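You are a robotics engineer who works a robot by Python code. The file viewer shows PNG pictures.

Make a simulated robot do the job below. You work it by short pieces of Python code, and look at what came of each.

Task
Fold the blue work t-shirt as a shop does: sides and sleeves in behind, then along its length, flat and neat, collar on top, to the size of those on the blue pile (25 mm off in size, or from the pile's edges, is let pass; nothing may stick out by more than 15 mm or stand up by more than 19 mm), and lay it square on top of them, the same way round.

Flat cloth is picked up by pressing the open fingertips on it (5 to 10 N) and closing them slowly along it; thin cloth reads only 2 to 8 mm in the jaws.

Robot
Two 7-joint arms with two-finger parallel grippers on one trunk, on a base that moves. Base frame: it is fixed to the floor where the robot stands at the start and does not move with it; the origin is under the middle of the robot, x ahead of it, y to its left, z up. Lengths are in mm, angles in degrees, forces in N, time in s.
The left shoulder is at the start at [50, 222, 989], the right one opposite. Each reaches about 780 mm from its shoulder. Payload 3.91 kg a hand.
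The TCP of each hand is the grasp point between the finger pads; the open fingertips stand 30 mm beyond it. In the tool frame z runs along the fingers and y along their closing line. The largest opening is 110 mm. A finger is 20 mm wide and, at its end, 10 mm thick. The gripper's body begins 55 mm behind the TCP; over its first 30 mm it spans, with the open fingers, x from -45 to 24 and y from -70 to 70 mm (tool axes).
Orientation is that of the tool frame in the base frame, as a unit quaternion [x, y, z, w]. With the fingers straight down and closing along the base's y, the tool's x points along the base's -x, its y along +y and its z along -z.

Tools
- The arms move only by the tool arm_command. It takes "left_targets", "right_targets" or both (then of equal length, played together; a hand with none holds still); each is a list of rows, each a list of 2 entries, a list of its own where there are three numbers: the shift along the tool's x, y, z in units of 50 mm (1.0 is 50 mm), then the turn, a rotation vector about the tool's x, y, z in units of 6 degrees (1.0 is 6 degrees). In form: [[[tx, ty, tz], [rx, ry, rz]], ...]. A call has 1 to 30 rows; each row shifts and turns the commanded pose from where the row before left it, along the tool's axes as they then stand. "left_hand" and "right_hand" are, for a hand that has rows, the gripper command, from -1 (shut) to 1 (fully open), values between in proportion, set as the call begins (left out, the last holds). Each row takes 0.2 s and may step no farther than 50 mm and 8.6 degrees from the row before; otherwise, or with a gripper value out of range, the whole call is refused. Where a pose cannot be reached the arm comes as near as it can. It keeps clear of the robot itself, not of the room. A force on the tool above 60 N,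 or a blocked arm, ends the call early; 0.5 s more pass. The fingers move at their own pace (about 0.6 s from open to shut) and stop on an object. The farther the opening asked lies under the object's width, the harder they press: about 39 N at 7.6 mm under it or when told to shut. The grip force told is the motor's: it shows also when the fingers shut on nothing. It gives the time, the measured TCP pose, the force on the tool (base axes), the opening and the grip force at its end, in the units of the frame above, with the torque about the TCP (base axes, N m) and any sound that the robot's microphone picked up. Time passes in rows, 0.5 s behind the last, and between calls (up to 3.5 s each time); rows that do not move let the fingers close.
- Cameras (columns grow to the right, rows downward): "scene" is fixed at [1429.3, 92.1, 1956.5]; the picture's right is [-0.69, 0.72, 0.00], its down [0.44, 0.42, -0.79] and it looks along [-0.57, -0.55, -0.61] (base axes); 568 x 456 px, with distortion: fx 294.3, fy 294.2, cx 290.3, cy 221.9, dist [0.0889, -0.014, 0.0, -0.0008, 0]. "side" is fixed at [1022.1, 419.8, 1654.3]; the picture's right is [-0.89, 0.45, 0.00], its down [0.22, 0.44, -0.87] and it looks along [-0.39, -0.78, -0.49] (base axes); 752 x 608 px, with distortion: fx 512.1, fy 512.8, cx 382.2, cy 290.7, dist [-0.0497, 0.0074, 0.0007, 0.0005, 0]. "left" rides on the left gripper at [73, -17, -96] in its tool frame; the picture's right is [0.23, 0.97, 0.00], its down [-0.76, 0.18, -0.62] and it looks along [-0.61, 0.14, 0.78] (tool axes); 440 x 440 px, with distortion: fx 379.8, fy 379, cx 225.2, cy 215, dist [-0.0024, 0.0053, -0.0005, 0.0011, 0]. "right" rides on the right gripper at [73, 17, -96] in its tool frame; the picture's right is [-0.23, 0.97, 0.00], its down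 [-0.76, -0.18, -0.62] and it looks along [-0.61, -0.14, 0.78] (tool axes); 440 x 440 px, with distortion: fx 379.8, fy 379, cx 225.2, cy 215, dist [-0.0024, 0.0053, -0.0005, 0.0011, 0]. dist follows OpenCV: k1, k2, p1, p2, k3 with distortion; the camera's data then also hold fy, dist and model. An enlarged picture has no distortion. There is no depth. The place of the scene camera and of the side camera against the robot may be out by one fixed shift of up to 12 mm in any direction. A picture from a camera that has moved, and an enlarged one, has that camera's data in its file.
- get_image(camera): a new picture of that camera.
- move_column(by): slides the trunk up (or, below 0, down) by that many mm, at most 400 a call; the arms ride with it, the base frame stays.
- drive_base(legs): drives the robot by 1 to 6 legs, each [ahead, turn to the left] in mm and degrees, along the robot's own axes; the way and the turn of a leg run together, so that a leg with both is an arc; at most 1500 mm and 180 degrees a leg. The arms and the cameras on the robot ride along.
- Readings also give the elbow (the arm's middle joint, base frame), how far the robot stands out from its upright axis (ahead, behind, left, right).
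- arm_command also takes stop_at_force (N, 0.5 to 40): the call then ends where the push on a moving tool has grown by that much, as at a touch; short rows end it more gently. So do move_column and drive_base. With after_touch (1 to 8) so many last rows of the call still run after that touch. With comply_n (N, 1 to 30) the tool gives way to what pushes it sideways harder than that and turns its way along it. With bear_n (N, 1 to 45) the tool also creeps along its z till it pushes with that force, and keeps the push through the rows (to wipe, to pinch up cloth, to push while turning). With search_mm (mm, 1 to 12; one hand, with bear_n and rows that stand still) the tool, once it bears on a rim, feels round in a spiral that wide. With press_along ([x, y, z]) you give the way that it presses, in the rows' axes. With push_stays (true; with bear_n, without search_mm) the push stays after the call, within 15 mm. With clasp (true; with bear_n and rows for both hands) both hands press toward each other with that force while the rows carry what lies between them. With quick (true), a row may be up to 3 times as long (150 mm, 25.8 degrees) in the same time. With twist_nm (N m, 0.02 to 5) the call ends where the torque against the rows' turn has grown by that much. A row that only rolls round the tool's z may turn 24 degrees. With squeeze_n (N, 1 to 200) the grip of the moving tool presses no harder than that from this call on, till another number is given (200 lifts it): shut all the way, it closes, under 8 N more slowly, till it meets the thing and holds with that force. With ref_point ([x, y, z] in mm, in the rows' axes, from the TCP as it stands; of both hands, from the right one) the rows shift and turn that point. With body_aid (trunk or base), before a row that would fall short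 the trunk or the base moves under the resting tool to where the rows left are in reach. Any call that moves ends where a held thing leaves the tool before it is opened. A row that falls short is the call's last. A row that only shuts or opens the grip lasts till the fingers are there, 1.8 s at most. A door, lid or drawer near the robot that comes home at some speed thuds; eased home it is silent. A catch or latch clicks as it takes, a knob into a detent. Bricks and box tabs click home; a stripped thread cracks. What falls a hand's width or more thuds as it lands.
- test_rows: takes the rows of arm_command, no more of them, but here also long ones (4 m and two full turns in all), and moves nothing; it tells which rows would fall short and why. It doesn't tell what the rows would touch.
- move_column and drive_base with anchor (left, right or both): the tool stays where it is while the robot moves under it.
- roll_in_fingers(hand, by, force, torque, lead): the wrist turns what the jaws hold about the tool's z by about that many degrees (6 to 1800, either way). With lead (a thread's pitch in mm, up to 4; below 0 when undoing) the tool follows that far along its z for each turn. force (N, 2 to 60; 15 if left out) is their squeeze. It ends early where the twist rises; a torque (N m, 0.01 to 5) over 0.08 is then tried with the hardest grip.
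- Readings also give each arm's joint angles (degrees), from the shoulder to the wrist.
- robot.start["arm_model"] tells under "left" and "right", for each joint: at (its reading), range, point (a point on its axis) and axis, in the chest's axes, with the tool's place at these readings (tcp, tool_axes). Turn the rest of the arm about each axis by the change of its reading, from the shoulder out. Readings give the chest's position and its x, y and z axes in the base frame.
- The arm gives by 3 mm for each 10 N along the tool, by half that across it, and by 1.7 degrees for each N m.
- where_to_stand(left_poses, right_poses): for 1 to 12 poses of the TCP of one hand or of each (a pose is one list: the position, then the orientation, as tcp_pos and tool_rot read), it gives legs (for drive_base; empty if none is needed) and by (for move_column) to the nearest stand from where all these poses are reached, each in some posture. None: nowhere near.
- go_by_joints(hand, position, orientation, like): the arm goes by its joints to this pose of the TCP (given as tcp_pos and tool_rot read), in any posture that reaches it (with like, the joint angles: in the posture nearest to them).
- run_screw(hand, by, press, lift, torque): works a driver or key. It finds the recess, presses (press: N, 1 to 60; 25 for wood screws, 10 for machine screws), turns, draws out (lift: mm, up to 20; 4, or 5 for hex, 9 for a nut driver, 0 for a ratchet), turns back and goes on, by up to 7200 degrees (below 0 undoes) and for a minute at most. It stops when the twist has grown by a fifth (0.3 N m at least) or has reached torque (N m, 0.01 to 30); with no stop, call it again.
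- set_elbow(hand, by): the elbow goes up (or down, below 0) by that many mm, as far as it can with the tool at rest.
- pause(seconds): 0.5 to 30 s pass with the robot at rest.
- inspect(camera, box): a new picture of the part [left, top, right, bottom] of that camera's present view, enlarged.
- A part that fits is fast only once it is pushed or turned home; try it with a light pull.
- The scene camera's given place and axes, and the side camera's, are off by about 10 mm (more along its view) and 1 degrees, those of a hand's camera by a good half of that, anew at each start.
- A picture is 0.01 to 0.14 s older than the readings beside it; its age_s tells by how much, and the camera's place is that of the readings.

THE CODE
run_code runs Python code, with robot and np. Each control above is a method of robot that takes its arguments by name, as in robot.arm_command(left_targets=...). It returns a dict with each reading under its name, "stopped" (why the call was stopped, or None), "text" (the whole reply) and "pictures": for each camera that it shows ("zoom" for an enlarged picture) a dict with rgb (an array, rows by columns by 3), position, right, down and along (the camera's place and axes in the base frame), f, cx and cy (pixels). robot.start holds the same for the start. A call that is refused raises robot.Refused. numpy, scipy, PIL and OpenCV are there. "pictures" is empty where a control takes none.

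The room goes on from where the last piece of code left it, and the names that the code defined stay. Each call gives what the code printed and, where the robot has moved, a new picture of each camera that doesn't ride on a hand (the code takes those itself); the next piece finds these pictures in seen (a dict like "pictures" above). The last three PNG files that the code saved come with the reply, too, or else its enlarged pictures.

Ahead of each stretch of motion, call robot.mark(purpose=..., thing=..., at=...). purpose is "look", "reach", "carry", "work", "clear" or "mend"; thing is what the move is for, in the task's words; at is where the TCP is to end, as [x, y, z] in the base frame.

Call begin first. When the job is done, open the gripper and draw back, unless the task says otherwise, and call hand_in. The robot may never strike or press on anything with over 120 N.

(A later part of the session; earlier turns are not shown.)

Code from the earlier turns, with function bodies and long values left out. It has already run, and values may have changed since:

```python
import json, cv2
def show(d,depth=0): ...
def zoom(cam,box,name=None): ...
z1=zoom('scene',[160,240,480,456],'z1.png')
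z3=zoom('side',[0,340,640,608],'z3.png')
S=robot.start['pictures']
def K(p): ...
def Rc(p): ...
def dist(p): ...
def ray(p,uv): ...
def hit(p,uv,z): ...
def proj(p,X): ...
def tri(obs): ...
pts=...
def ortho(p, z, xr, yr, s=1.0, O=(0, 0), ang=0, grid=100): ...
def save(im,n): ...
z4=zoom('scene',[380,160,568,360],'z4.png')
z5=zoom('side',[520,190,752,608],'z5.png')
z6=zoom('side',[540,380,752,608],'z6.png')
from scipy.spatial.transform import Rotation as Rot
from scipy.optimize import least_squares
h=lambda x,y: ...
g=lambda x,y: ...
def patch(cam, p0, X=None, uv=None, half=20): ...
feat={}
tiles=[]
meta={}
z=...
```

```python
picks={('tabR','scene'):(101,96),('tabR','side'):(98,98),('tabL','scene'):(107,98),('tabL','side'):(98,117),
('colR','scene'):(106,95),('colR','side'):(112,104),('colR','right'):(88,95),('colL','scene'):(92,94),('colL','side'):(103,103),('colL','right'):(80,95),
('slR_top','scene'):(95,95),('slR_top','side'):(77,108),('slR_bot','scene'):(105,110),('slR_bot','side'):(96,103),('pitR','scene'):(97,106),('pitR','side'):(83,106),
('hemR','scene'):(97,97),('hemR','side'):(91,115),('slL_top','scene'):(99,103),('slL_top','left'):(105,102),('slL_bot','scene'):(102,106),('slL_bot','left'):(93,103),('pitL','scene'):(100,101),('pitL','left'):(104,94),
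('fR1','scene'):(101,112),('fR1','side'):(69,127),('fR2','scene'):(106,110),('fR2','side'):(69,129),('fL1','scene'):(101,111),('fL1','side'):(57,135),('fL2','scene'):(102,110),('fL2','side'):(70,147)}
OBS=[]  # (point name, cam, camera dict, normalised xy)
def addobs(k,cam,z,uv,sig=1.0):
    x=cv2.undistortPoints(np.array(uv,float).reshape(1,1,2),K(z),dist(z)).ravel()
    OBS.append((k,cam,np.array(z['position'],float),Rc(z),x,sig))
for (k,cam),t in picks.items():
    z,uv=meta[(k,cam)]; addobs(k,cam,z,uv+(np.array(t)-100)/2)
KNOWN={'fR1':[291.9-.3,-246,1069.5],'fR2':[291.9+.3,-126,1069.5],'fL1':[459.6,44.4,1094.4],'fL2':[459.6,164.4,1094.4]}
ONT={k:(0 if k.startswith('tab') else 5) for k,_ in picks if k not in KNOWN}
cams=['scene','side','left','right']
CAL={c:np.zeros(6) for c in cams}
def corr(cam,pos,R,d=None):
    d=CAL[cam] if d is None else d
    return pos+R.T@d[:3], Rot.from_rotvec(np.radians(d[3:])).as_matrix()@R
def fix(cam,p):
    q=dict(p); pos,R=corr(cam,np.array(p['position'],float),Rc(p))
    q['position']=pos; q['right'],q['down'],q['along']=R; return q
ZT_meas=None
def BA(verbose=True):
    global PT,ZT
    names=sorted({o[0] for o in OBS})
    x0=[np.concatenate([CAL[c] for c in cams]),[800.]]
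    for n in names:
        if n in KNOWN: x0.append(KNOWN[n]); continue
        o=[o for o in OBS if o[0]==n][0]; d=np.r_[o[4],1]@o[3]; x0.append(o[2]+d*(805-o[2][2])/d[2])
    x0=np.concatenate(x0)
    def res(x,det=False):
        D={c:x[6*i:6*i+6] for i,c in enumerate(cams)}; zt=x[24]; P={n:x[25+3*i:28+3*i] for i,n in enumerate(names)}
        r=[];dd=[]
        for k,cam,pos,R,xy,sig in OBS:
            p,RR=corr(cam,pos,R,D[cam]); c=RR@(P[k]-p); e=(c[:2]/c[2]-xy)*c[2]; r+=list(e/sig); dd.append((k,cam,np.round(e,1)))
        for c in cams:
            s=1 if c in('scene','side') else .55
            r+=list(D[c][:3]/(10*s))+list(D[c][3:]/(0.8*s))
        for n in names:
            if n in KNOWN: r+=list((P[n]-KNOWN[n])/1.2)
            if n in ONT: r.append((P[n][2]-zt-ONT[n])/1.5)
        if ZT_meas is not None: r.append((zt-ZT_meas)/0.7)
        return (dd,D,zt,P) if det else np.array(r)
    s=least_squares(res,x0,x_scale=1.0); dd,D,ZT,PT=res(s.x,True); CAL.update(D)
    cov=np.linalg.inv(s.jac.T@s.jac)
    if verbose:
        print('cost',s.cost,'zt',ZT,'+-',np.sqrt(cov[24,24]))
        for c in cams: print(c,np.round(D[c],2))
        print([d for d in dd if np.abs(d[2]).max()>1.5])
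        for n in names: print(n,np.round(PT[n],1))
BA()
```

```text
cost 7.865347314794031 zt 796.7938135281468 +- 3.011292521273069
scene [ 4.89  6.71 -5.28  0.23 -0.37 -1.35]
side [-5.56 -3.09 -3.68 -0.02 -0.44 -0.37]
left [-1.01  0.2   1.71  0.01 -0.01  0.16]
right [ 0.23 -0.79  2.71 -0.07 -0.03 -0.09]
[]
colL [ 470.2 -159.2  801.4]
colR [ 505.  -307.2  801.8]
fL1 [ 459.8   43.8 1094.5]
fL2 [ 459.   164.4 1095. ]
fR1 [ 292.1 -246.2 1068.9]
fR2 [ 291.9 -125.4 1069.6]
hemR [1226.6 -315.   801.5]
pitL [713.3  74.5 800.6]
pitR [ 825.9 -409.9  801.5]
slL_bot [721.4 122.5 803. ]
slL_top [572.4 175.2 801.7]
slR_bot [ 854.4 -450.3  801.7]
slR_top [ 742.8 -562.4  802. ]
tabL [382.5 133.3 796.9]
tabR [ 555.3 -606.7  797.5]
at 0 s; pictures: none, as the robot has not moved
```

```python
TO=PT['tabR'][:2].copy(); dv=PT['tabL'][:2]-TO; TA=np.degrees(np.arctan2(dv[1],dv[0]))-90
print(TO,TA)
def T2W(p):
    p=np.array(p,float); c,s=np.cos(np.radians(TA)),np.sin(np.radians(TA)); q=p.copy()
    q[...,0]=TO[0]+c*p[...,0]-s*p[...,1]; q[...,1]=TO[1]+s*p[...,0]+c*p[...,1]; return q
def W2T(p):
    p=np.array(p,float); c,s=np.cos(np.radians(TA)),np.sin(np.radians(TA)); q=p.copy()
    dx=p[...,0]-TO[0]; dy=p[...,1]-TO[1]; q[...,0]=c*dx+s*dy; q[...,1]=-s*dx+c*dy; return q
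for n in ONT: print(n,np.round(W2T(PT[n]),1))
def tview(p,z,ur,vr,s=1.0,grid=50,lab=100):
    # picture: right = +u, up = +v
    us=np.arange(ur[0],ur[1],s); vs=np.arange(vr[1],vr[0],-s)
    U,V=np.meshgrid(us,vs)
    X=T2W(np.stack([U,V,np.full_like(U,z,dtype=float)],-1).reshape(-1,3))
    cc=(X-np.array(p['position']))@Rc(p).T
    x=cc[:,0]/cc[:,2]; y=cc[:,1]/cc[:,2]; k1,k2,p1,p2,k3=dist(p); r2=x*x+y*y
    rad=1+k1*r2+k2*r2*r2+k3*r2**3
    xd=x*rad+2*p1*x*y+p2*(r2+2*x*x); yd=y*rad+p1*(r2+2*y*y)+2*p2*x*y
    mu=p['f']*xd+p['cx']; mv=p.get('fy',p['f'])*yd+p['cy']
    mu[(cc[:,2]<1)|(r2>3.5)]=-10
    im=np.ascontiguousarray(cv2.remap(p['rgb'],mu.reshape(U.shape).astype('f4'),mv.reshape(U.shape).astype('f4'),cv2.INTER_CUBIC))
    return gridon(im,ur,vr,s,grid,lab) if grid else im
def gridon(im,ur,vr,s,grid=50,lab=100):
    ov=im.copy()
    for u in np.arange(np.ceil(ur[0]/grid)*grid,ur[1],grid):
        r=int(round((u-ur[0])/s)); cv2.line(ov,(r,0),(r,im.shape[0]),(255,220,0),1)
    for v in np.arange(np.ceil(vr[0]/grid)*grid,vr[1],grid):
        r=int(round((vr[1]-v)/s)); cv2.line(ov,(0,r),(im.shape[1],r),(255,220,0),1)
    im=cv2.addWeighted(im,0.72,ov,0.28,0)
    for u in np.arange(np.ceil(ur[0]/lab)*lab,ur[1],lab): cv2.putText(im,str(int(u)),(int((u-ur[0])/s)+2,12),0,0.42,(255,0,0),1)
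    for v in np.arange(np.ceil(vr[0]/lab)*lab,vr[1],lab): cv2.putText(im,str(int(v)),(2,int((vr[1]-v)/s)-2),0,0.42,(255,0,0),1)
    return im
def mosaic(cam,z,ur,vr,s=1.0,n=(3,3),grid=50,lab=100,keep=None):
    # top view out of several enlarged pictures of a fixed camera
    p0=fix(cam,S[cam]); out=None
    ue=np.linspace(*ur,n[0]+1); ve=np.linspace(*vr,n[1]+1); H,W=S[cam]['rgb'].shape[:2]
    full=fix(cam,robot.get_image(camera=cam)['pictures'][cam]); out=tview(full,z,ur,vr,s,0); zs=[full]
    for i in range(n[0]):
        for j in range(n[1]):
            uv=proj(p0,T2W([[a,b,z] for a in ue[i:i+2] for b in ve[j:j+2]]))
            b=[max(0,uv[:,0].min()-3),max(0,uv[:,1].min()-3),min(W,uv[:,0].max()+3),min(H,uv[:,1].max()+3)]
            if b[2]-b[0]<12 or b[3]-b[1]<12: continue
            q=fix(cam,robot.inspect(camera=cam,box=[int(x) for x in b])['pictures']['zoom']); zs.append(q)
            t=tview(q,z,ur,vr,s,0); m=tview({**q,'rgb':np.full_like(q['rgb'],255)},z,ur,vr,s,0)[...,0]>254
            m=cv2.erode(m.astype('u1'),np.ones((3,3)))>0
            mm=np.zeros_like(m); mm[int((vr[1]-ve[j+1])/s):int((vr[1]-ve[j])/s)+1,int((ue[i]-ur[0])/s):int((ue[i+1]-ur[0])/s)+1]=True
            out[m&mm]=t[m&mm]
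    if keep is not None: keep.extend(zs)
    return gridon(out,ur,vr,s,grid,lab) if grid else out
k0=[]
save(mosaic('scene',802,(-50,1050),(-50,800),0.9,keep=k0),'a.png')
save(mosaic('side',802,(-50,1050),(-50,800),0.9,keep=k0),'b.png')
```

```text
[ 555.25219692 -606.67507055] 13.142513723250616
tabR [  0.    0.  797.5]
tabL [  0.  759.8 796.9]
colR [ 19.2 303.1 801.8]
colL [ 18.9 455.1 801.4]
slR_top [1.927e+02 5.000e-01 8.020e+02]
slR_bot [326.9  84.3 801.7]
pitR [308.3 130.1 801.5]
hemR [720.1 131.3 801.5]
slL_top [194.5 757.5 801.7]
slL_bot [327.6 672.3 803. ]
pitL [308.8 627.4 800.6]
at 0 s; pictures: a.png, b.png
```

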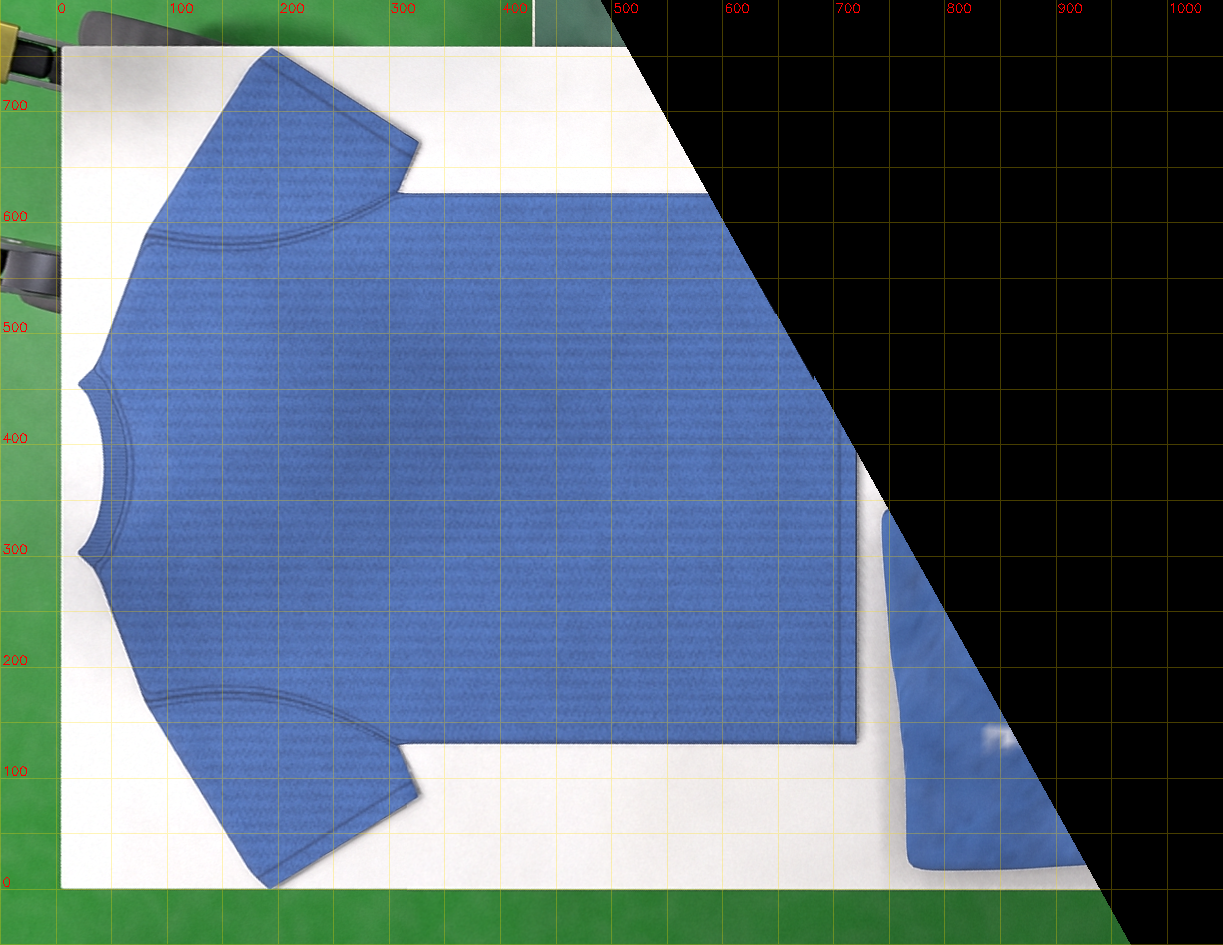

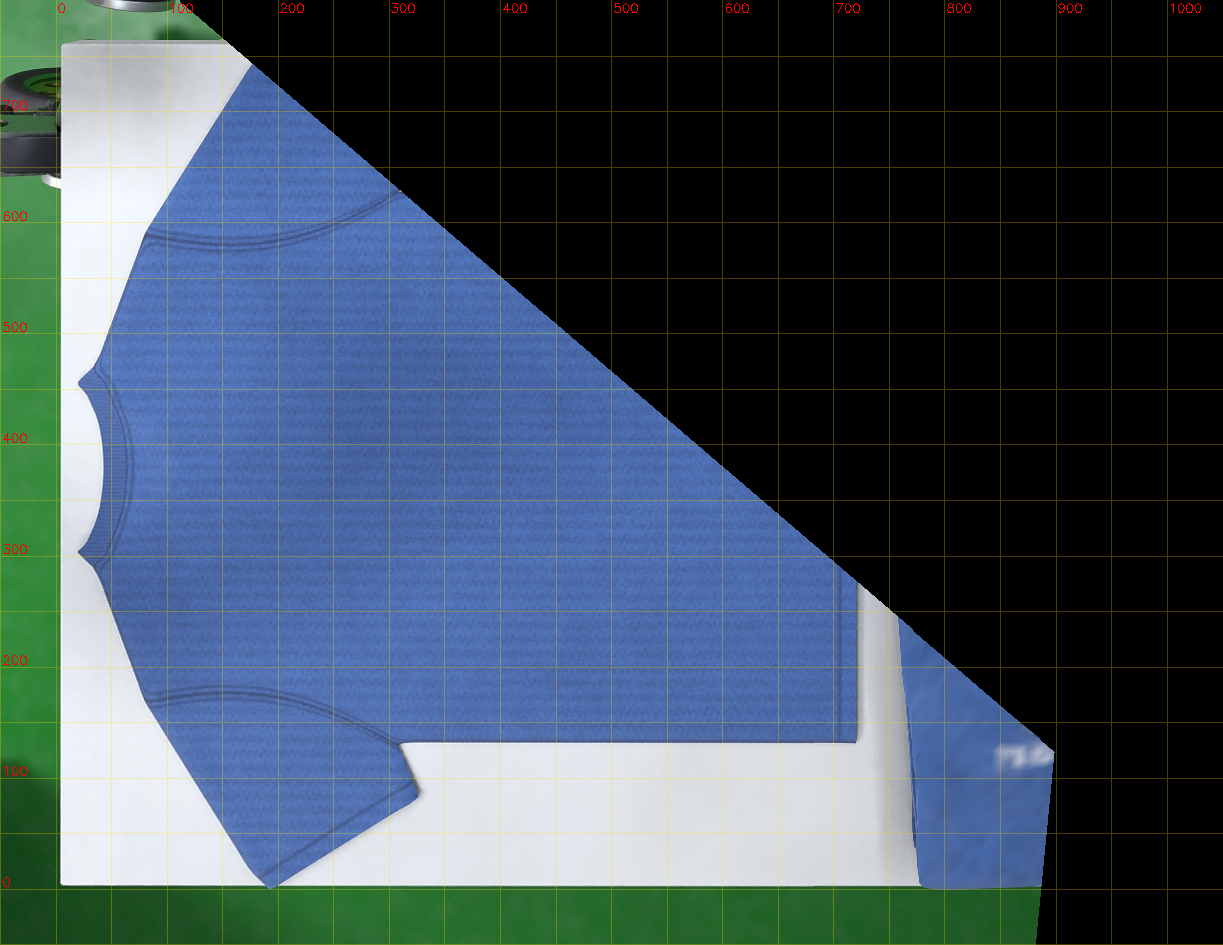

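```python
Z4,Z5,Z6=fix('scene',z4),fix('side',z5),fix('side',z6)
for n,o in {'plateR_top':[(Z4,h(447,515)),(Z6,g(492,277))],'plateR_bot':[(Z4,h(401,590)),(Z6,g(386,400))],
 'plateL_top':[(Z4,h(635,608)),(Z6,g(813,544))],'plateL_bot':[(Z4,h(641,722)),(Z6,g(790,772))],
 'pelvL':[(Z4,h(725,535)),(Z6,g(1010,420))],'belly':[(Z4,h(600,545)),(Z6,g(790,420))],
 'thighL':[(Z4,h(695,655)),(Z6,g(950,692))],'led':[(Z4,h(657,398)),(Z6,g(815,68))]}.items():
    X,e=tri(o); print(n,np.round(X),e)
def hity(p,uv,y):
    d=ray(p,uv); o=np.array(p['position'],float); return o+d*((y-o[1])/d[:,1])[:,None]
print('waist front',np.round(hity(Z6,[g(760,225),g(750,130),g(745,260),g(700,310)],2)))
print('knee',np.round(hity(Z6,[g(520,905),g(580,840),g(680,760)],122)))
z7=zoom('side',[630,370,752,480],'z7.png'); z8=zoom('scene',[430,220,500,290],'z8.png')
print(W2T([0,0]), W2T([-120,-1413]),W2T([997,-1734]),W2T([922,-1759]))
print(np.round(W2T(hit(fix('right',S['right']),(268/2,187/2),0))))
```

```text
plateR_top [  16. -141.  618.] [array([0., 0.]), array([-0.1, -0.1])]
plateR_bot [  82. -150.  521.] [array([0. , 0.1]), array([ 0.1, -0.4])]
plateL_top [  4.  89. 607.] [array([-0.2,  0.9]), array([ 1.1, -2.3])]
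plateL_bot [ 71. 150. 510.] [array([ 0.1, -0.1]), array([-0.2,  0.2])]
pelvL [-44. 132. 735.] [array([ 0.1, -0.2]), array([-0.4,  0.4])]
belly [-77.  23. 601.] [array([-0.3,  1.1]), array([ 1.4, -2.8])]
thighL [-46. 168. 534.] [array([-0.3,  1.3]), array([ 1.4, -3.4])]
led [ 65.  17. 954.] [array([-0.3,  0.7]), array([ 1.1, -1.7])]
waist front [[ 19.   2. 800.]
 [ 74.   2. 899.]
 [ 20.   2. 772.]
 [ 49.   2. 744.]]
knee [[261. 122. 487.]
 [224. 122. 521.]
 [143. 122. 537.]]
[-402.76666569  717.03462707] [-840.90294492 -631.67053005] [  173.85302358 -1198.23943529] [   95.13311088 -1205.5315779 ]
[[40. 42.  0.]]
at 0 s; pictures: z7.png, z8.png
```

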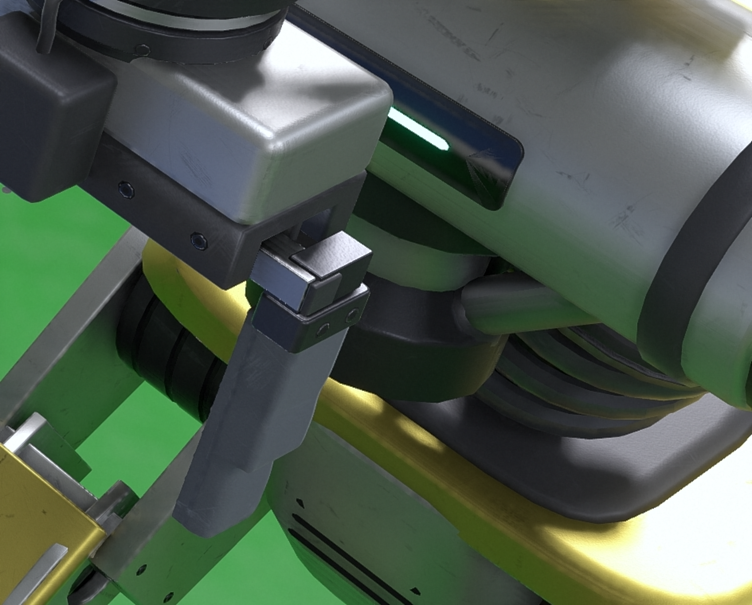

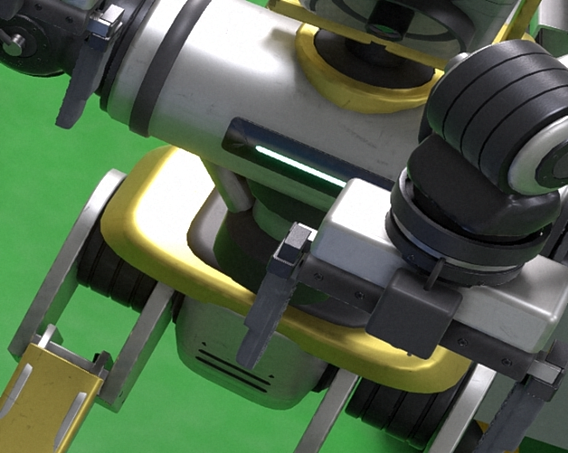

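```python
def simlegs(p,legs,n=1):
    x,y,hd=p; out=[]
    for a,t in legs:
        for i in range(50):
            hd+=t/100; x+=a/50*np.cos(np.radians(hd)); y+=a/50*np.sin(np.radians(hd)); hd+=t/100
        out.append((round(x),round(y),round(hd,1)))
    return out
def basepose(r):
    b=r['robot x, y, heading']; return [*W2T(np.array(b[:2])),b[2]-TA]
p0=basepose(robot.start)
legs=[[80,-(90+p0[2])],[720,0],[380*np.pi/2,90],[300,0],[90*np.pi/2,90]]
e=simlegs(p0,legs); legs[1][0]+= e[-1][1]+400; legs[3][0]+=440-e[-1][0]
print(legs,simlegs(p0,legs))
robot.mark(purpose='reach',thing='blue work t-shirt',at=[float(x) for x in T2W([340,50,1124])])
r=robot.drive_base(legs=[[float(a),float(b)] for a,b in legs]); print(r['text']); print(basepose(r))
```

```text
[[80, np.float64(-76.75748627674939)], [770, 0], [596.9026041820607, 90], [321, 0], [141.3716694115407, 90]] [(-352, 660, np.float64(-90.0)), (-352, -110, np.float64(-90.0)), (29, -490, np.float64(0.0)), (350, -490, np.float64(0.0)), (440, -400, np.float64(90.0))]
t: 16.8
left_tcp_pos: [866.9, -478.9, 1124.0]
left_tool_rot: [0.784, -0.62, 0.0, 0.0]
left_wrist_force: [0.0, -1.0, -0.2]
left_wrist_torque: [-0.1, -0.11, 0.04]
left_grip_width: 109.9
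left_grip_force: 0.0
left_joint angles: [148.0, 8.5, -130.6, 58.8, -29.7, 102.8, -144.5]
left_elbow: [772.0, -739.0, 1233.0]
right_tcp_pos: [1187.8, -574.8, 1099.3]
right_tool_rot: [0.786, -0.618, 0.001, 0.001]
right_wrist_force: [-0.8, -0.3, -0.2]
right_wrist_torque: [0.14, -0.19, -0.01]
right_grip_width: 109.9
right_grip_force: 0.1
right_joint angles: [-9.1, 139.5, 52.8, 106.7, -31.4, 100.5, -129.0]
right_elbow: [1436.0, -704.0, 1220.0]
trunk travel left (down, up): [-231.0, 252.0]
robot x, y, heading: [1063.6, -893.2, 103.3]
stands out: [500.0, 290.0, 330.0, 480.0]
chest position: [1066.6, -893.5, 988.5]
chest axes: [[-0.2298, 0.9732, -0.0001], [-0.9732, -0.2298, 0.0002], [0.0001, 0.0002, 1.0]]
cut short: leg 3
[np.float64(429.8846129209241), np.float64(-394.60517440991754), np.float64(90.15748627674938)]
at 17 s; pictures: scene, side
```

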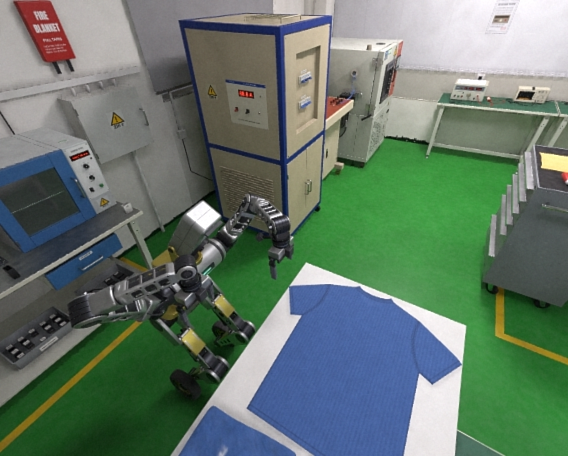

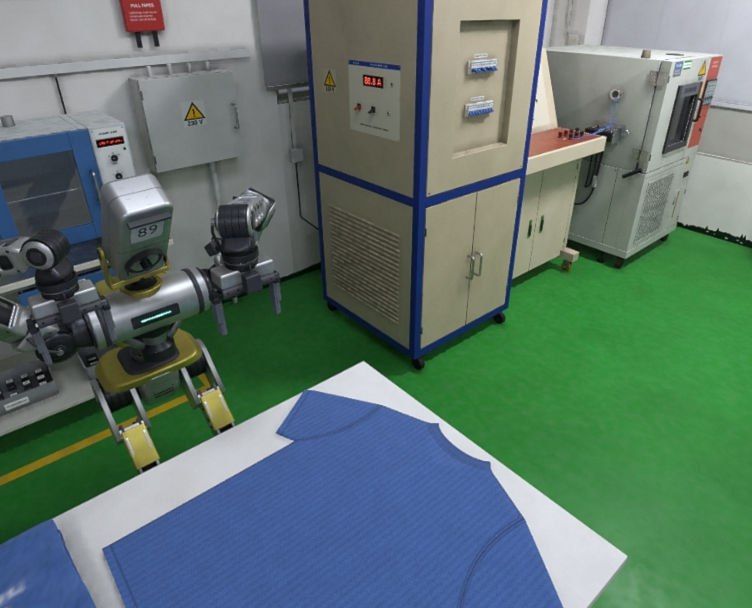

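```python
from scipy.spatial.transform import Slerp
last=r
RT=Rot.from_euler('z',TA,degrees=True)
def ori(yaw=90,tilt=0,roll=0):
    # table frame: yaw = heading of the hand (camera behind), tilt>0 = fingers lean along the heading, roll about the heading
    return RT*Rot.from_euler('z',yaw,degrees=True)*Rot.from_euler('y',-tilt,degrees=True)*Rot.from_euler('x',roll,degrees=True)*Rot.from_quat([0,1,0,0])
def pose(hand,r=None):
    r=r or last; return np.array(r[hand+'_tcp_pos'],float),Rot.from_quat(r[hand+'_tool_rot'])
def tip2tcp(tip,R): return T2W(np.array(tip,float))-R.apply([0,0,30])
def tipT(hand,r=None):
    p,R=pose(hand,r); return W2T(p+R.apply([0,0,30]))
def rows_from(p,R,path):
    out=[]
    for q,Q in path:
        out.append([[float(x) for x in R.inv().apply(q-p)/50],[float(x) for x in np.degrees((R.inv()*Q).as_rotvec())/6]]); p,R=q,Q
    return out
from scipy.interpolate import PchipInterpolator
def plan(way,step=40,dang=7,n=None,ease=True,start=None):
    # way: {hand:[(fingertip in table frame, R),...]}; smooth path through the fingertip points, hands in step
    W={}
    for hd,w in way.items():
        p,R=(start or {}).get(hd) or pose(hd); W[hd]=[(W2T(p+R.apply([0,0,30])),R)]+[(np.array(a,float),b) for a,b in w]
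    m=len(next(iter(W.values())))
    seg=np.array([max(max(np.linalg.norm(w[i+1][0]-w[i][0])/step,np.degrees((w[i][1].inv()*w[i+1][1]).magnitude())/dang,1e-3) for w in W.values()) for i in range(m-1)])
    t=np.r_[0,np.cumsum(seg)]; N=n or int(np.ceil(t[-1]*(1.15 if ease else 1)))
    while True:
        s=np.linspace(0,1,N+1)[1:]
        if ease: s=s-0.35*np.sin(2*np.pi*s)/(2*np.pi)
        ts=np.clip(s*t[-1],0,t[-1]); paths={};rows={}
        for hd,w in W.items():
            P=PchipInterpolator(t,np.array([a for a,b in w]))(ts); Q=Slerp(t,Rot.concatenate([b for a,b in w]))(ts)
            paths[hd]=[(tip2tcp(P[i],Q[i]),Q[i]) for i in range(N)]
            rows[hd]=rows_from(tip2tcp(w[0][0],w[0][1]),w[0][1],paths[hd])
        if all(np.linalg.norm(a)<0.99 and np.linalg.norm(b)<1.42 for rr in rows.values() for a,b in rr): return rows
        N+=1
def brief(r):
    print('t',r['t'],'stopped',r['stopped'],'base',np.round(basepose(r),1),'chest z',r['chest position'][2])
    for hd in('left','right'):
        p,R=pose(hd,r); print(hd,'tip',np.round(tipT(hd,r),1),'z-axis',np.round((RT.inv()*R).apply([0,0,1]),2),'y-axis',np.round((RT.inv()*R).apply([0,1,0]),2),'F',np.round(RT.inv().apply(r[hd+'_wrist_force']),1),'w',r[hd+'_grip_width'],'gf',r[hd+'_grip_force'],'q',r[hd+'_joint angles'],'elb',np.round(W2T(r[hd+'_elbow'])))
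    ex=[l for l in r['text'].split('\n') if not l.startswith(('t:','left_','right_','trunk travel','robot x','stands out','chest '))]
    if ex: print(ex)
def test(rows):
    t=robot.test_rows(**{hd+'_targets':v for hd,v in rows.items()}); print(len(next(iter(rows.values()))),'rows:',t['text']); return t
def run(rows,**kw):
    global last
    last=robot.arm_command(**{hd+'_targets':v for hd,v in rows.items()},**kw); brief(last); return last
def gcmd(w): return float(w/55-1)
def mark(purpose,thing,tip): robot.mark(purpose=purpose,thing=thing,at=[float(x) for x in T2W(np.array(tip,float))+[0,0,30]])
MOUNT={}
for hd in('left','right'):
    p,R=pose(hd,robot.start); c=S[hd]; MOUNT[hd]=(R.inv().apply(np.array(c['position'])-p),R.inv().apply(Rc(c)))
def camat(hd,tip,R):
    q={k:v for k,v in S[hd].items()}; q['position']=tip2tcp(tip,R)+R.apply(MOUNT[hd][0]); q['right'],q['down'],q['along']=R.apply(MOUNT[hd][1]); return q
ims=[]
for tip,R in [((790,0,1120),ori(90,5)),((780,10,1120),ori(80,5)),((760,0,1100),ori(75,10))]:
    c=camat('right',tip,R); im=S['right']['rgb'].copy()
    cv2.polylines(im,[proj(c,T2W([[770,25,835],[1040,40,835],[1020,370,835],[750,350,835]])).astype('i4')],True,(255,0,0),2); ims.append(im)
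save(np.hstack(ims),'a.png')
brief(last)
test(plan({'right':[((780,10,1120),ori(80,5))],'left':[((215,25,960),ori(90))]}))
```

```text
t 16.8 stopped None base [ 429.9 -394.6   90.2] chest z 988.5
left tip [ 332.5   53.6 1094. ] z-axis [ 0.  0. -1.] y-axis [-1. -0.  0.] F [-0.2 -1.  -0.2] w 109.9 gf 0.0 q [148.0, 8.5, -130.6, 58.8, -29.7, 102.8, -144.5] elb [ 181. -178. 1233.]
right tip [ 623.2 -112.9 1069.3] z-axis [-0. -0. -1.] y-axis [-1.   -0.01  0.  ] F [-0.8 -0.1 -0.2] w 109.9 gf 0.1 q [-9.1, 139.5, 52.8, 106.7, -31.4, 100.5, -129.0] elb [ 836. -295. 1220.]
['cut short: leg 3']
6 rows: every row is in reach
at 17 s; pictures: scene, side, a.png
```

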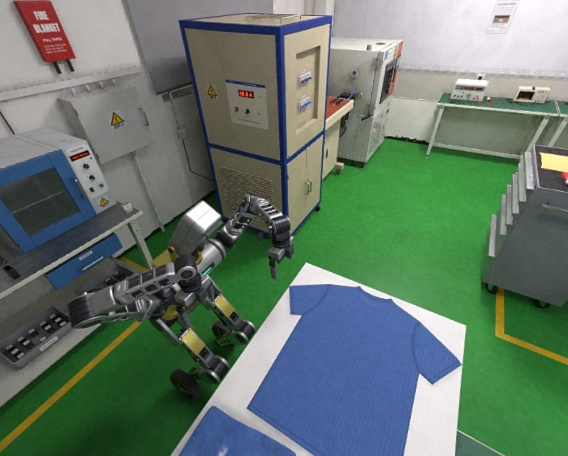

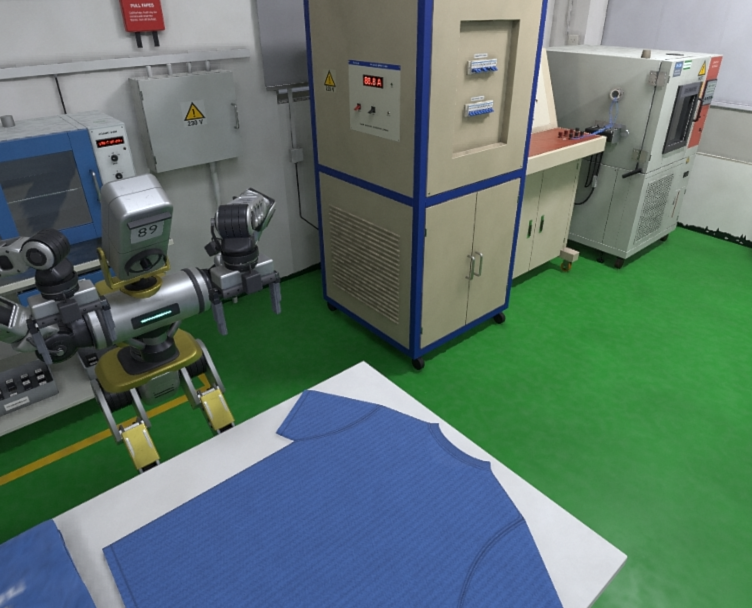

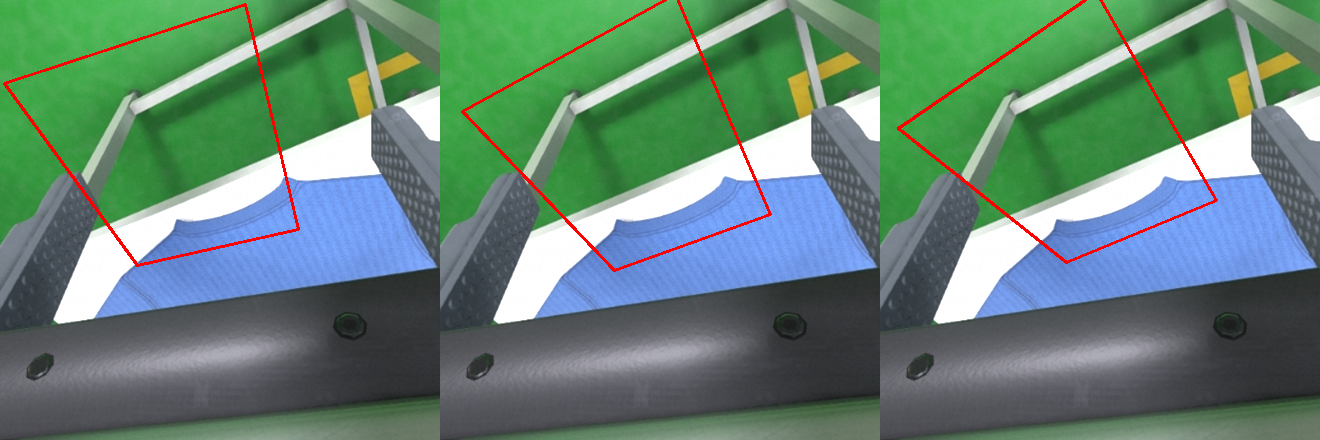

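```python
PICS={}
def snap(name,cams=('left','right')):
    for c in cams: PICS[(name,c)]=robot.get_image(camera=c)['pictures'][c]
def up(im,k=2): return cv2.resize(im,None,fx=k,fy=k,interpolation=cv2.INTER_CUBIC)
snap('s1')
mark('look','blue pile',(795,5,1135))
run(plan({'right':[((795,5,1135),ori(84,1))],'left':[((215,25,960),ori(90))]},step=35))
snap('s2')
save(up(PICS[('s2','right')]['rgb'][::-1,::-1],2.5),'a.png')
save(np.hstack([PICS[k]['rgb'][::-1,::-1] for k in [('s1','left'),('s1','right'),('s2','left')]]),'b.png')
save(tview(fix('right',PICS[('s2','right')]),835,(650,1200),(-50,500),0.6),'c.png')
```

```text
t 18.9 stopped None base [ 429.9 -394.6   90.2] chest z 988.1
left tip [215.2  24.8 959.8] z-axis [ 0.  0. -1.] y-axis [-1. -0.  0.] F [-0.5 -0.2  1.6] w 109.9 gf 0.1 q [142.3, 41.0, -125.0, 97.1, -52.9, 90.1, -135.9] elb [  27. -194. 1167.]
right tip [ 795.7    4.1 1134.7] z-axis [-0.    0.02 -1.  ] y-axis [-0.99  0.1   0.  ] F [-0.1 -0.5  0.9] w 109.9 gf 0.0 q [-18.8, 142.9, 38.1, 61.9, -46.5, 115.2, -164.4] elb [ 824. -251. 1215.]
["left joints allow a turn about the tool's z of: [40.0, -320.0]", "right joints allow a turn about the tool's z of: [340.0, 0.0]"]
at 19 s; pictures: scene, side, a.png, b.png, c.png
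```

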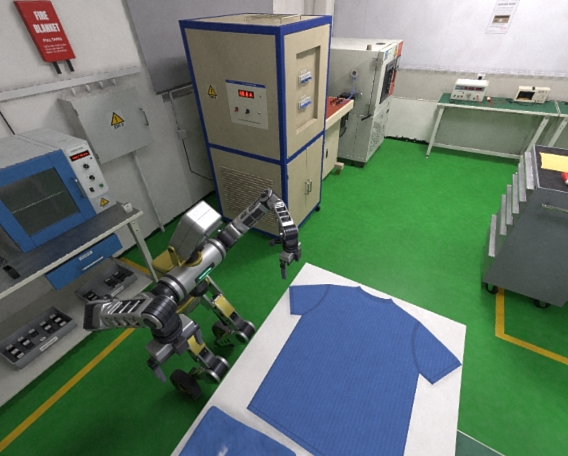

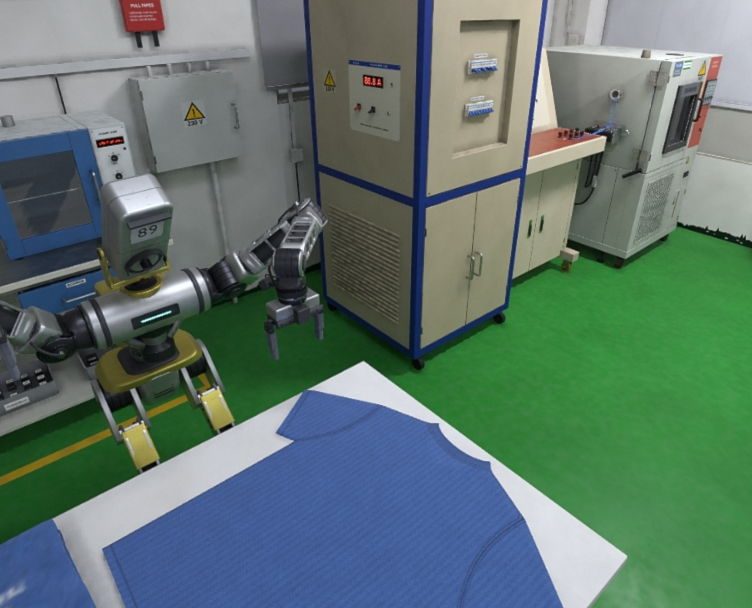

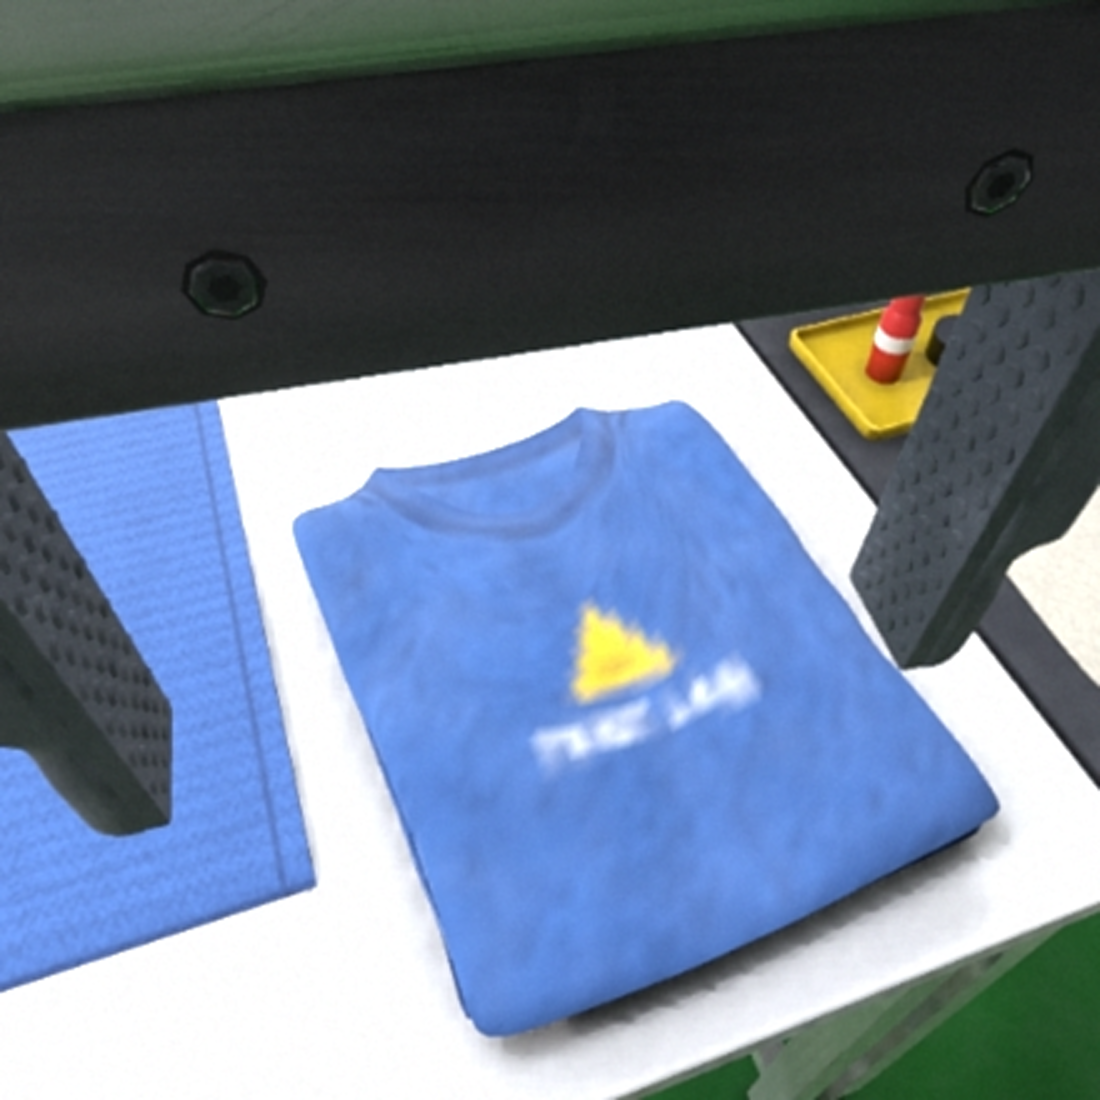

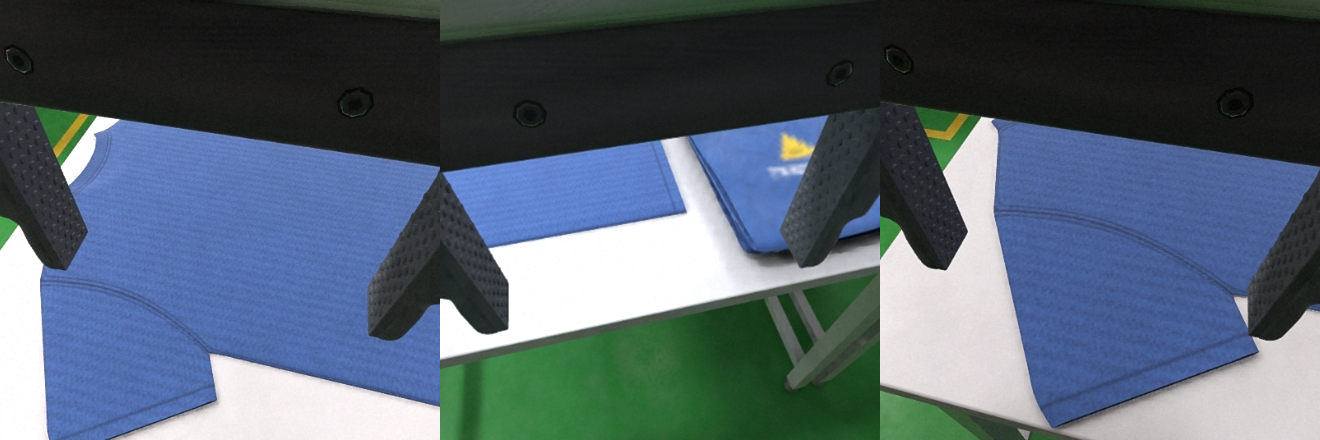

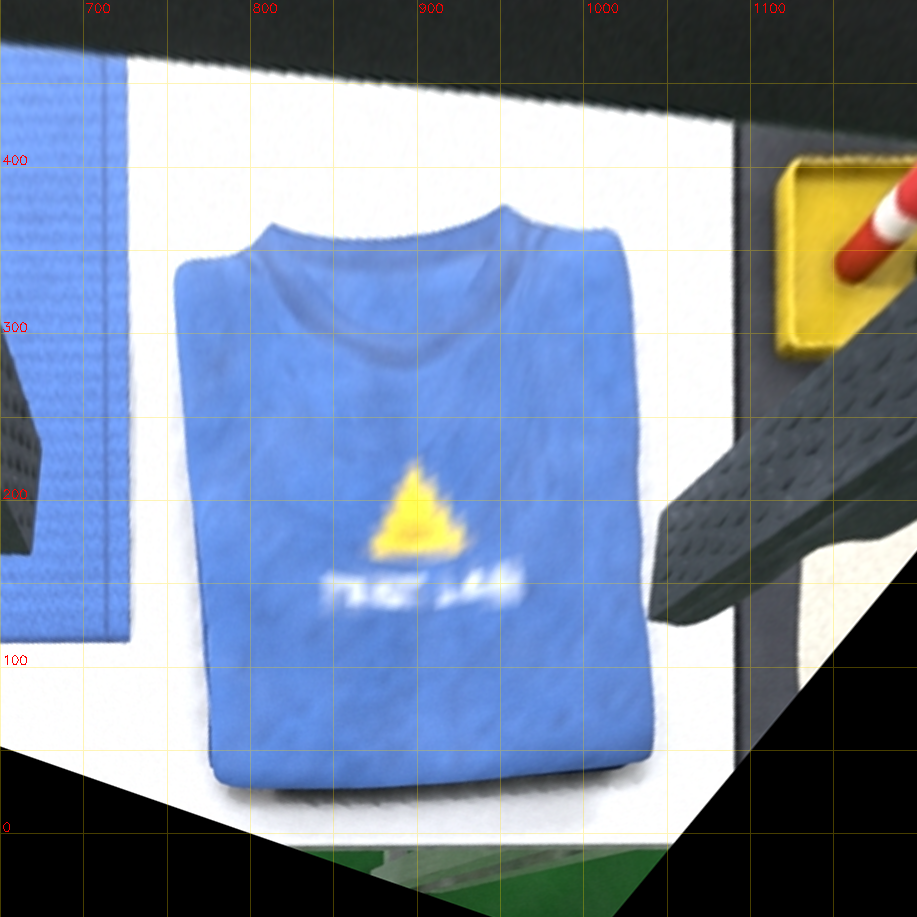

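```python
def tiles_for(items,name,half=40,k=2,cols=7):
    # items: (point name, cam, world point, stored picture or None)
    global meta
    tiles=[]; meta={}
    for i,(n,cam,X,p) in enumerate(items):
        if p is None:
            p0=robot.get_image(camera=cam)['pictures'][cam]; z=patch(cam,fix(cam,p0),X,half=half if cam!='side' else half*1.3); kk=k*(0.6 if cam in('left','right') else 1)
        else: z=p; kk=6
        uv=proj(fix(cam,z),X)[0]
        t=cv2.warpAffine(z['rgb'],np.array([[kk,0,100-kk*uv[0]],[0,kk,100-kk*uv[1]]],float),(200,200),flags=cv2.INTER_CUBIC)
        for q in range(0,200,20):
            cv2.line(t,(q,0),(q,4),(255,0,0),1); cv2.line(t,(0,q),(4,q),(255,0,0),1)
        cv2.drawMarker(t,(100,100),(255,0,0),cv2.MARKER_CROSS,9,1); cv2.putText(t,f'{i} {n} {cam}',(6,192),0,0.45,(255,60,0),1)
        meta[i]=(n,cam,{a:b for a,b in z.items() if a!='rgb'},uv,kk); tiles.append(t)
    while len(tiles)%cols: tiles.append(np.zeros((200,200,3),'u1'))
    save(np.vstack([np.hstack(tiles[i:i+cols]) for i in range(0,len(tiles),cols)]),name)
def fcorner(hd,sgn_face,yy,r=None):
    p,R=pose(hd,r); return p+R.apply([-10,yy,30])
FC={'gL1':fcorner('left',0,-55),'gL2':fcorner('left',0,65),'gR1':fcorner('right',0,-55),'gR2':fcorner('right',0,65)}
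items=[('hemR','right',PT['hemR'],None),('hemR','right',PT['hemR'],PICS[('s1','right')])]+[(n,'left',PT[n],None) for n in('slR_top','slR_bot','pitR')]+[(n,'left',PT[n],PICS[('s1','left')]) for n in('slR_bot','pitR','colR','colL')]
items+=[(n,c,FC[n],None) for n in FC for c in('scene','side') if not(n=='gR1' and c=='side')]
tiles_for(items,'t.png')
zp=zoom('right',[20,10,340,330]); PICS[('s2z','right')]=zp
save(up(zp['rgb'][::-1,::-1],2.2),'a.png')
save(up(PICS[('s1','right')]['rgb'][::-1,::-1][100:300,220:440],4),'b.png')
```

```text
at 19 s; pictures: t.png, a.png, b.png
```

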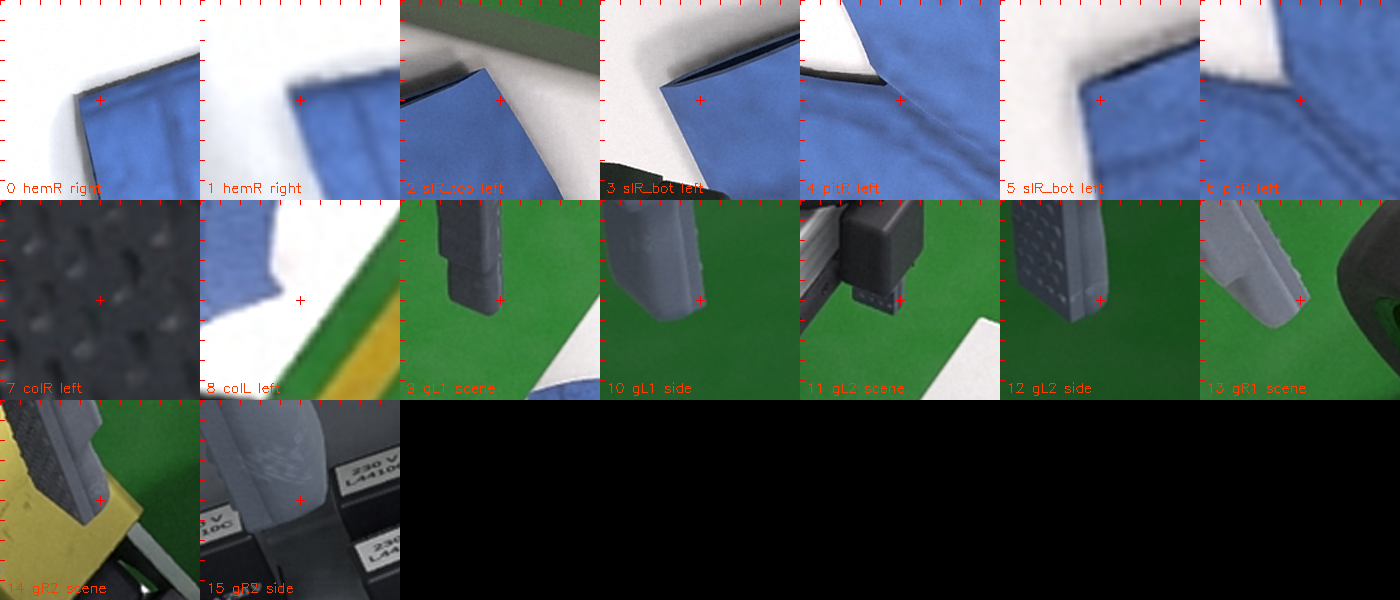

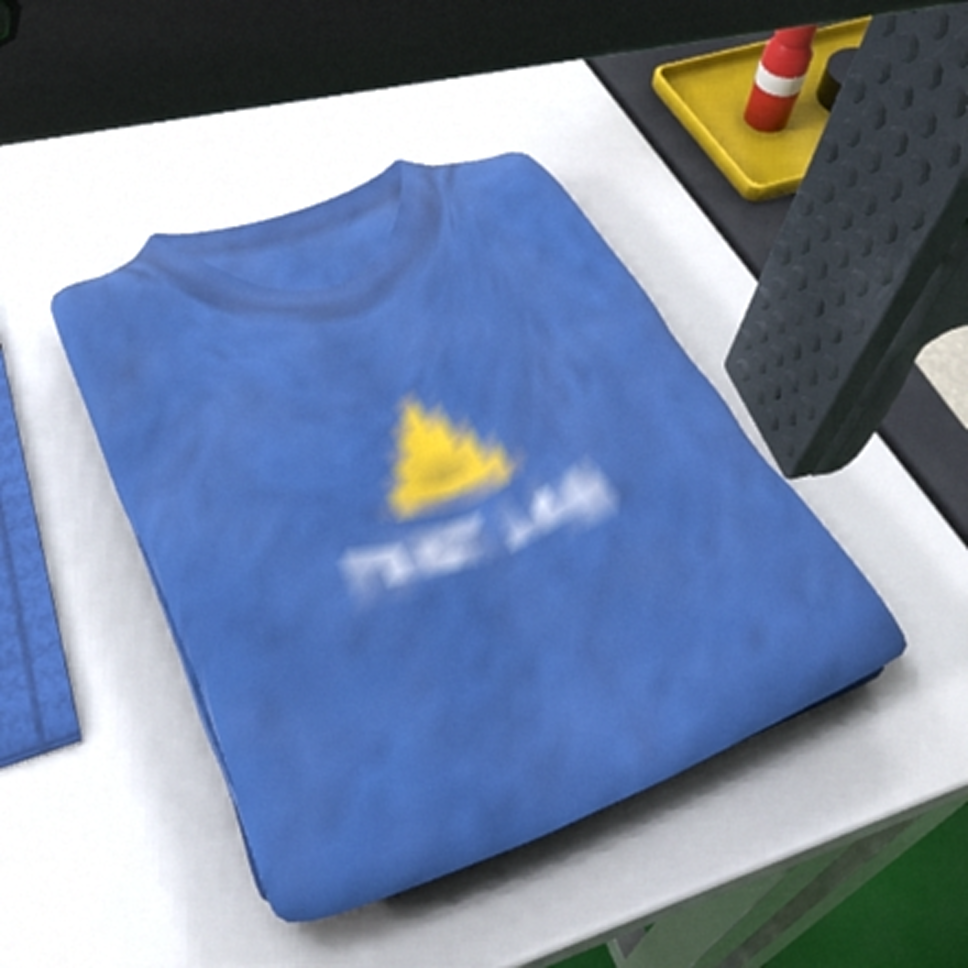

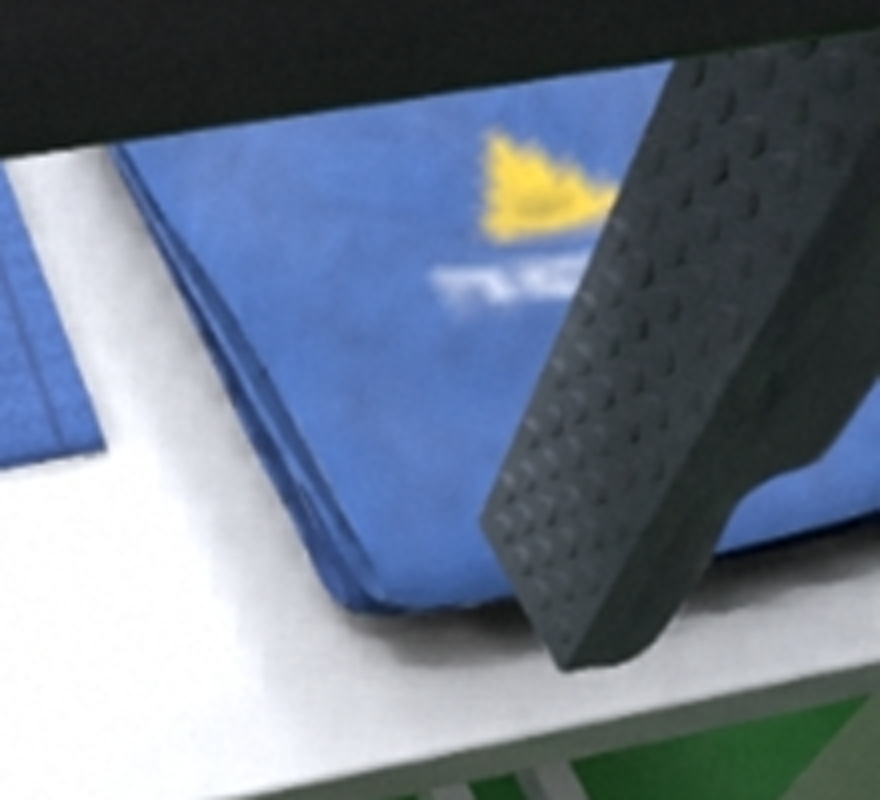

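```python
def addpicks(pk,sig=1.0):
    for i,t in pk.items():
        n,cam,z,uv,kk=meta[i]; addobs(n,cam,z,uv+(np.array(t)-100)/kk,sig)
addpicks({0:(78,96),1:(89,89),2:(85,69),3:(61,88),4:(80,78),5:(80,88),6:(90,85),8:(84,93),9:(99,111),10:(105,110),12:(104,110),13:(110,99),14:(103,110)})
for n in FC: KNOWN[n]=FC[n]
BA()
TO=PT['tabR'][:2].copy(); dv=PT['tabL'][:2]-TO; TA=np.degrees(np.arctan2(dv[1],dv[0]))-90; RT=Rot.from_euler('z',TA,degrees=True); print(TO,TA)
for n in ONT: print(n,np.round(W2T(PT[n]),1))
a=fix('right',zp); b=fix('right',PICS[('s1','right')])
pa=lambda x,y:(439-((x+.5)/2.2-.5),439-((y+.5)/2.2-.5)); pb=lambda x,y:(439-(220+(x+.5)/4-.5),439-(100+(y+.5)/4-.5))
for n,(A,B) in {'apex':((408,397),(492,130)),'triL':((393,518),(486,240)),'T':((343,558),(433,273))}.items():
    X,e=tri([(a,pa(*A)),(b,pb(*B))]); print(n,np.round(W2T(X),1),e)
ims=[tview(p,zz,(720,1080),(0,400),0.8) for zz in (835,845) for p in (a,fix('side',k0[-1]) if False else b)]
save(np.hstack(ims),'a.png')
```

```text
cost 15.189497894911668 zt 798.958612366688 +- 1.6451215933990002
scene [ 9.37  1.02 -8.81  0.4  -0.18 -1.51]
side [-2.4  -3.58 -6.   -0.05 -0.25 -0.51]
left [-0.98  1.78  1.02  0.16 -0.12  0.23]
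right [ 0.78  1.7  -1.3   0.01 -0.09 -0.15]
[('gL1', 'scene', array([ 0.6, -1.7]))]
colL [ 472.8 -158.3  803.4]
colR [ 507.3 -306.8  803.9]
fL1 [ 459.5   44.4 1094.8]
fL2 [ 458.8  165.1 1095.3]
fR1 [ 292.1 -246.1 1069. ]
fR2 [ 291.9 -125.2 1069.7]
gL1 [ 811.6 -510.9  958.9]
gL2 [ 694.1 -538.8  959.4]
gR1 [1381.7 -405.3 1135. ]
gR2 [1263.9 -419.9 1134.9]
hemR [1228.7 -315.1  803.5]
pitL [715.1  75.6 802.9]
pitR [ 827.6 -410.1  803.3]
slL_bot [723.2 123.6 805.3]
slL_top [574.1 176.1 803.7]
slR_bot [ 856.9 -449.4  804.9]
slR_top [ 744.7 -562.8  804. ]
tabL [385.1 133.8 798.9]
tabR [ 557.5 -606.6  799.7]
[ 557.52405489 -606.56910854] 13.107764088045371
tabR [  0.    0.  799.7]
tabL [  0.  760.2 798.9]
colR [ 19.  303.4 803.9]
colL [ 19.1 455.8 803.4]
slR_top [1.922e+02 1.000e-01 8.040e+02]
slR_bot [327.2  85.2 804.9]
pitR [307.6 130.1 803.3]
hemR [719.8 131.6 803.5]
slL_top [193.7 758.5 803.7]
slL_bot [326.9 673.6 805.3]
pitL [308.2 628.7 802.9]
apex [899.6 232.4 829.4] [array([-0.3, -0.2]), array([0.2, 0.1])]
triL [868.9 171.7 832.5] [array([0. , 0.1]), array([-0.1, -0. ])]
T [842.2 158.8 834.4] [array([-0.5, -0.3]), array([0.3, 0.2])]
at 19 s; pictures: a.png
```

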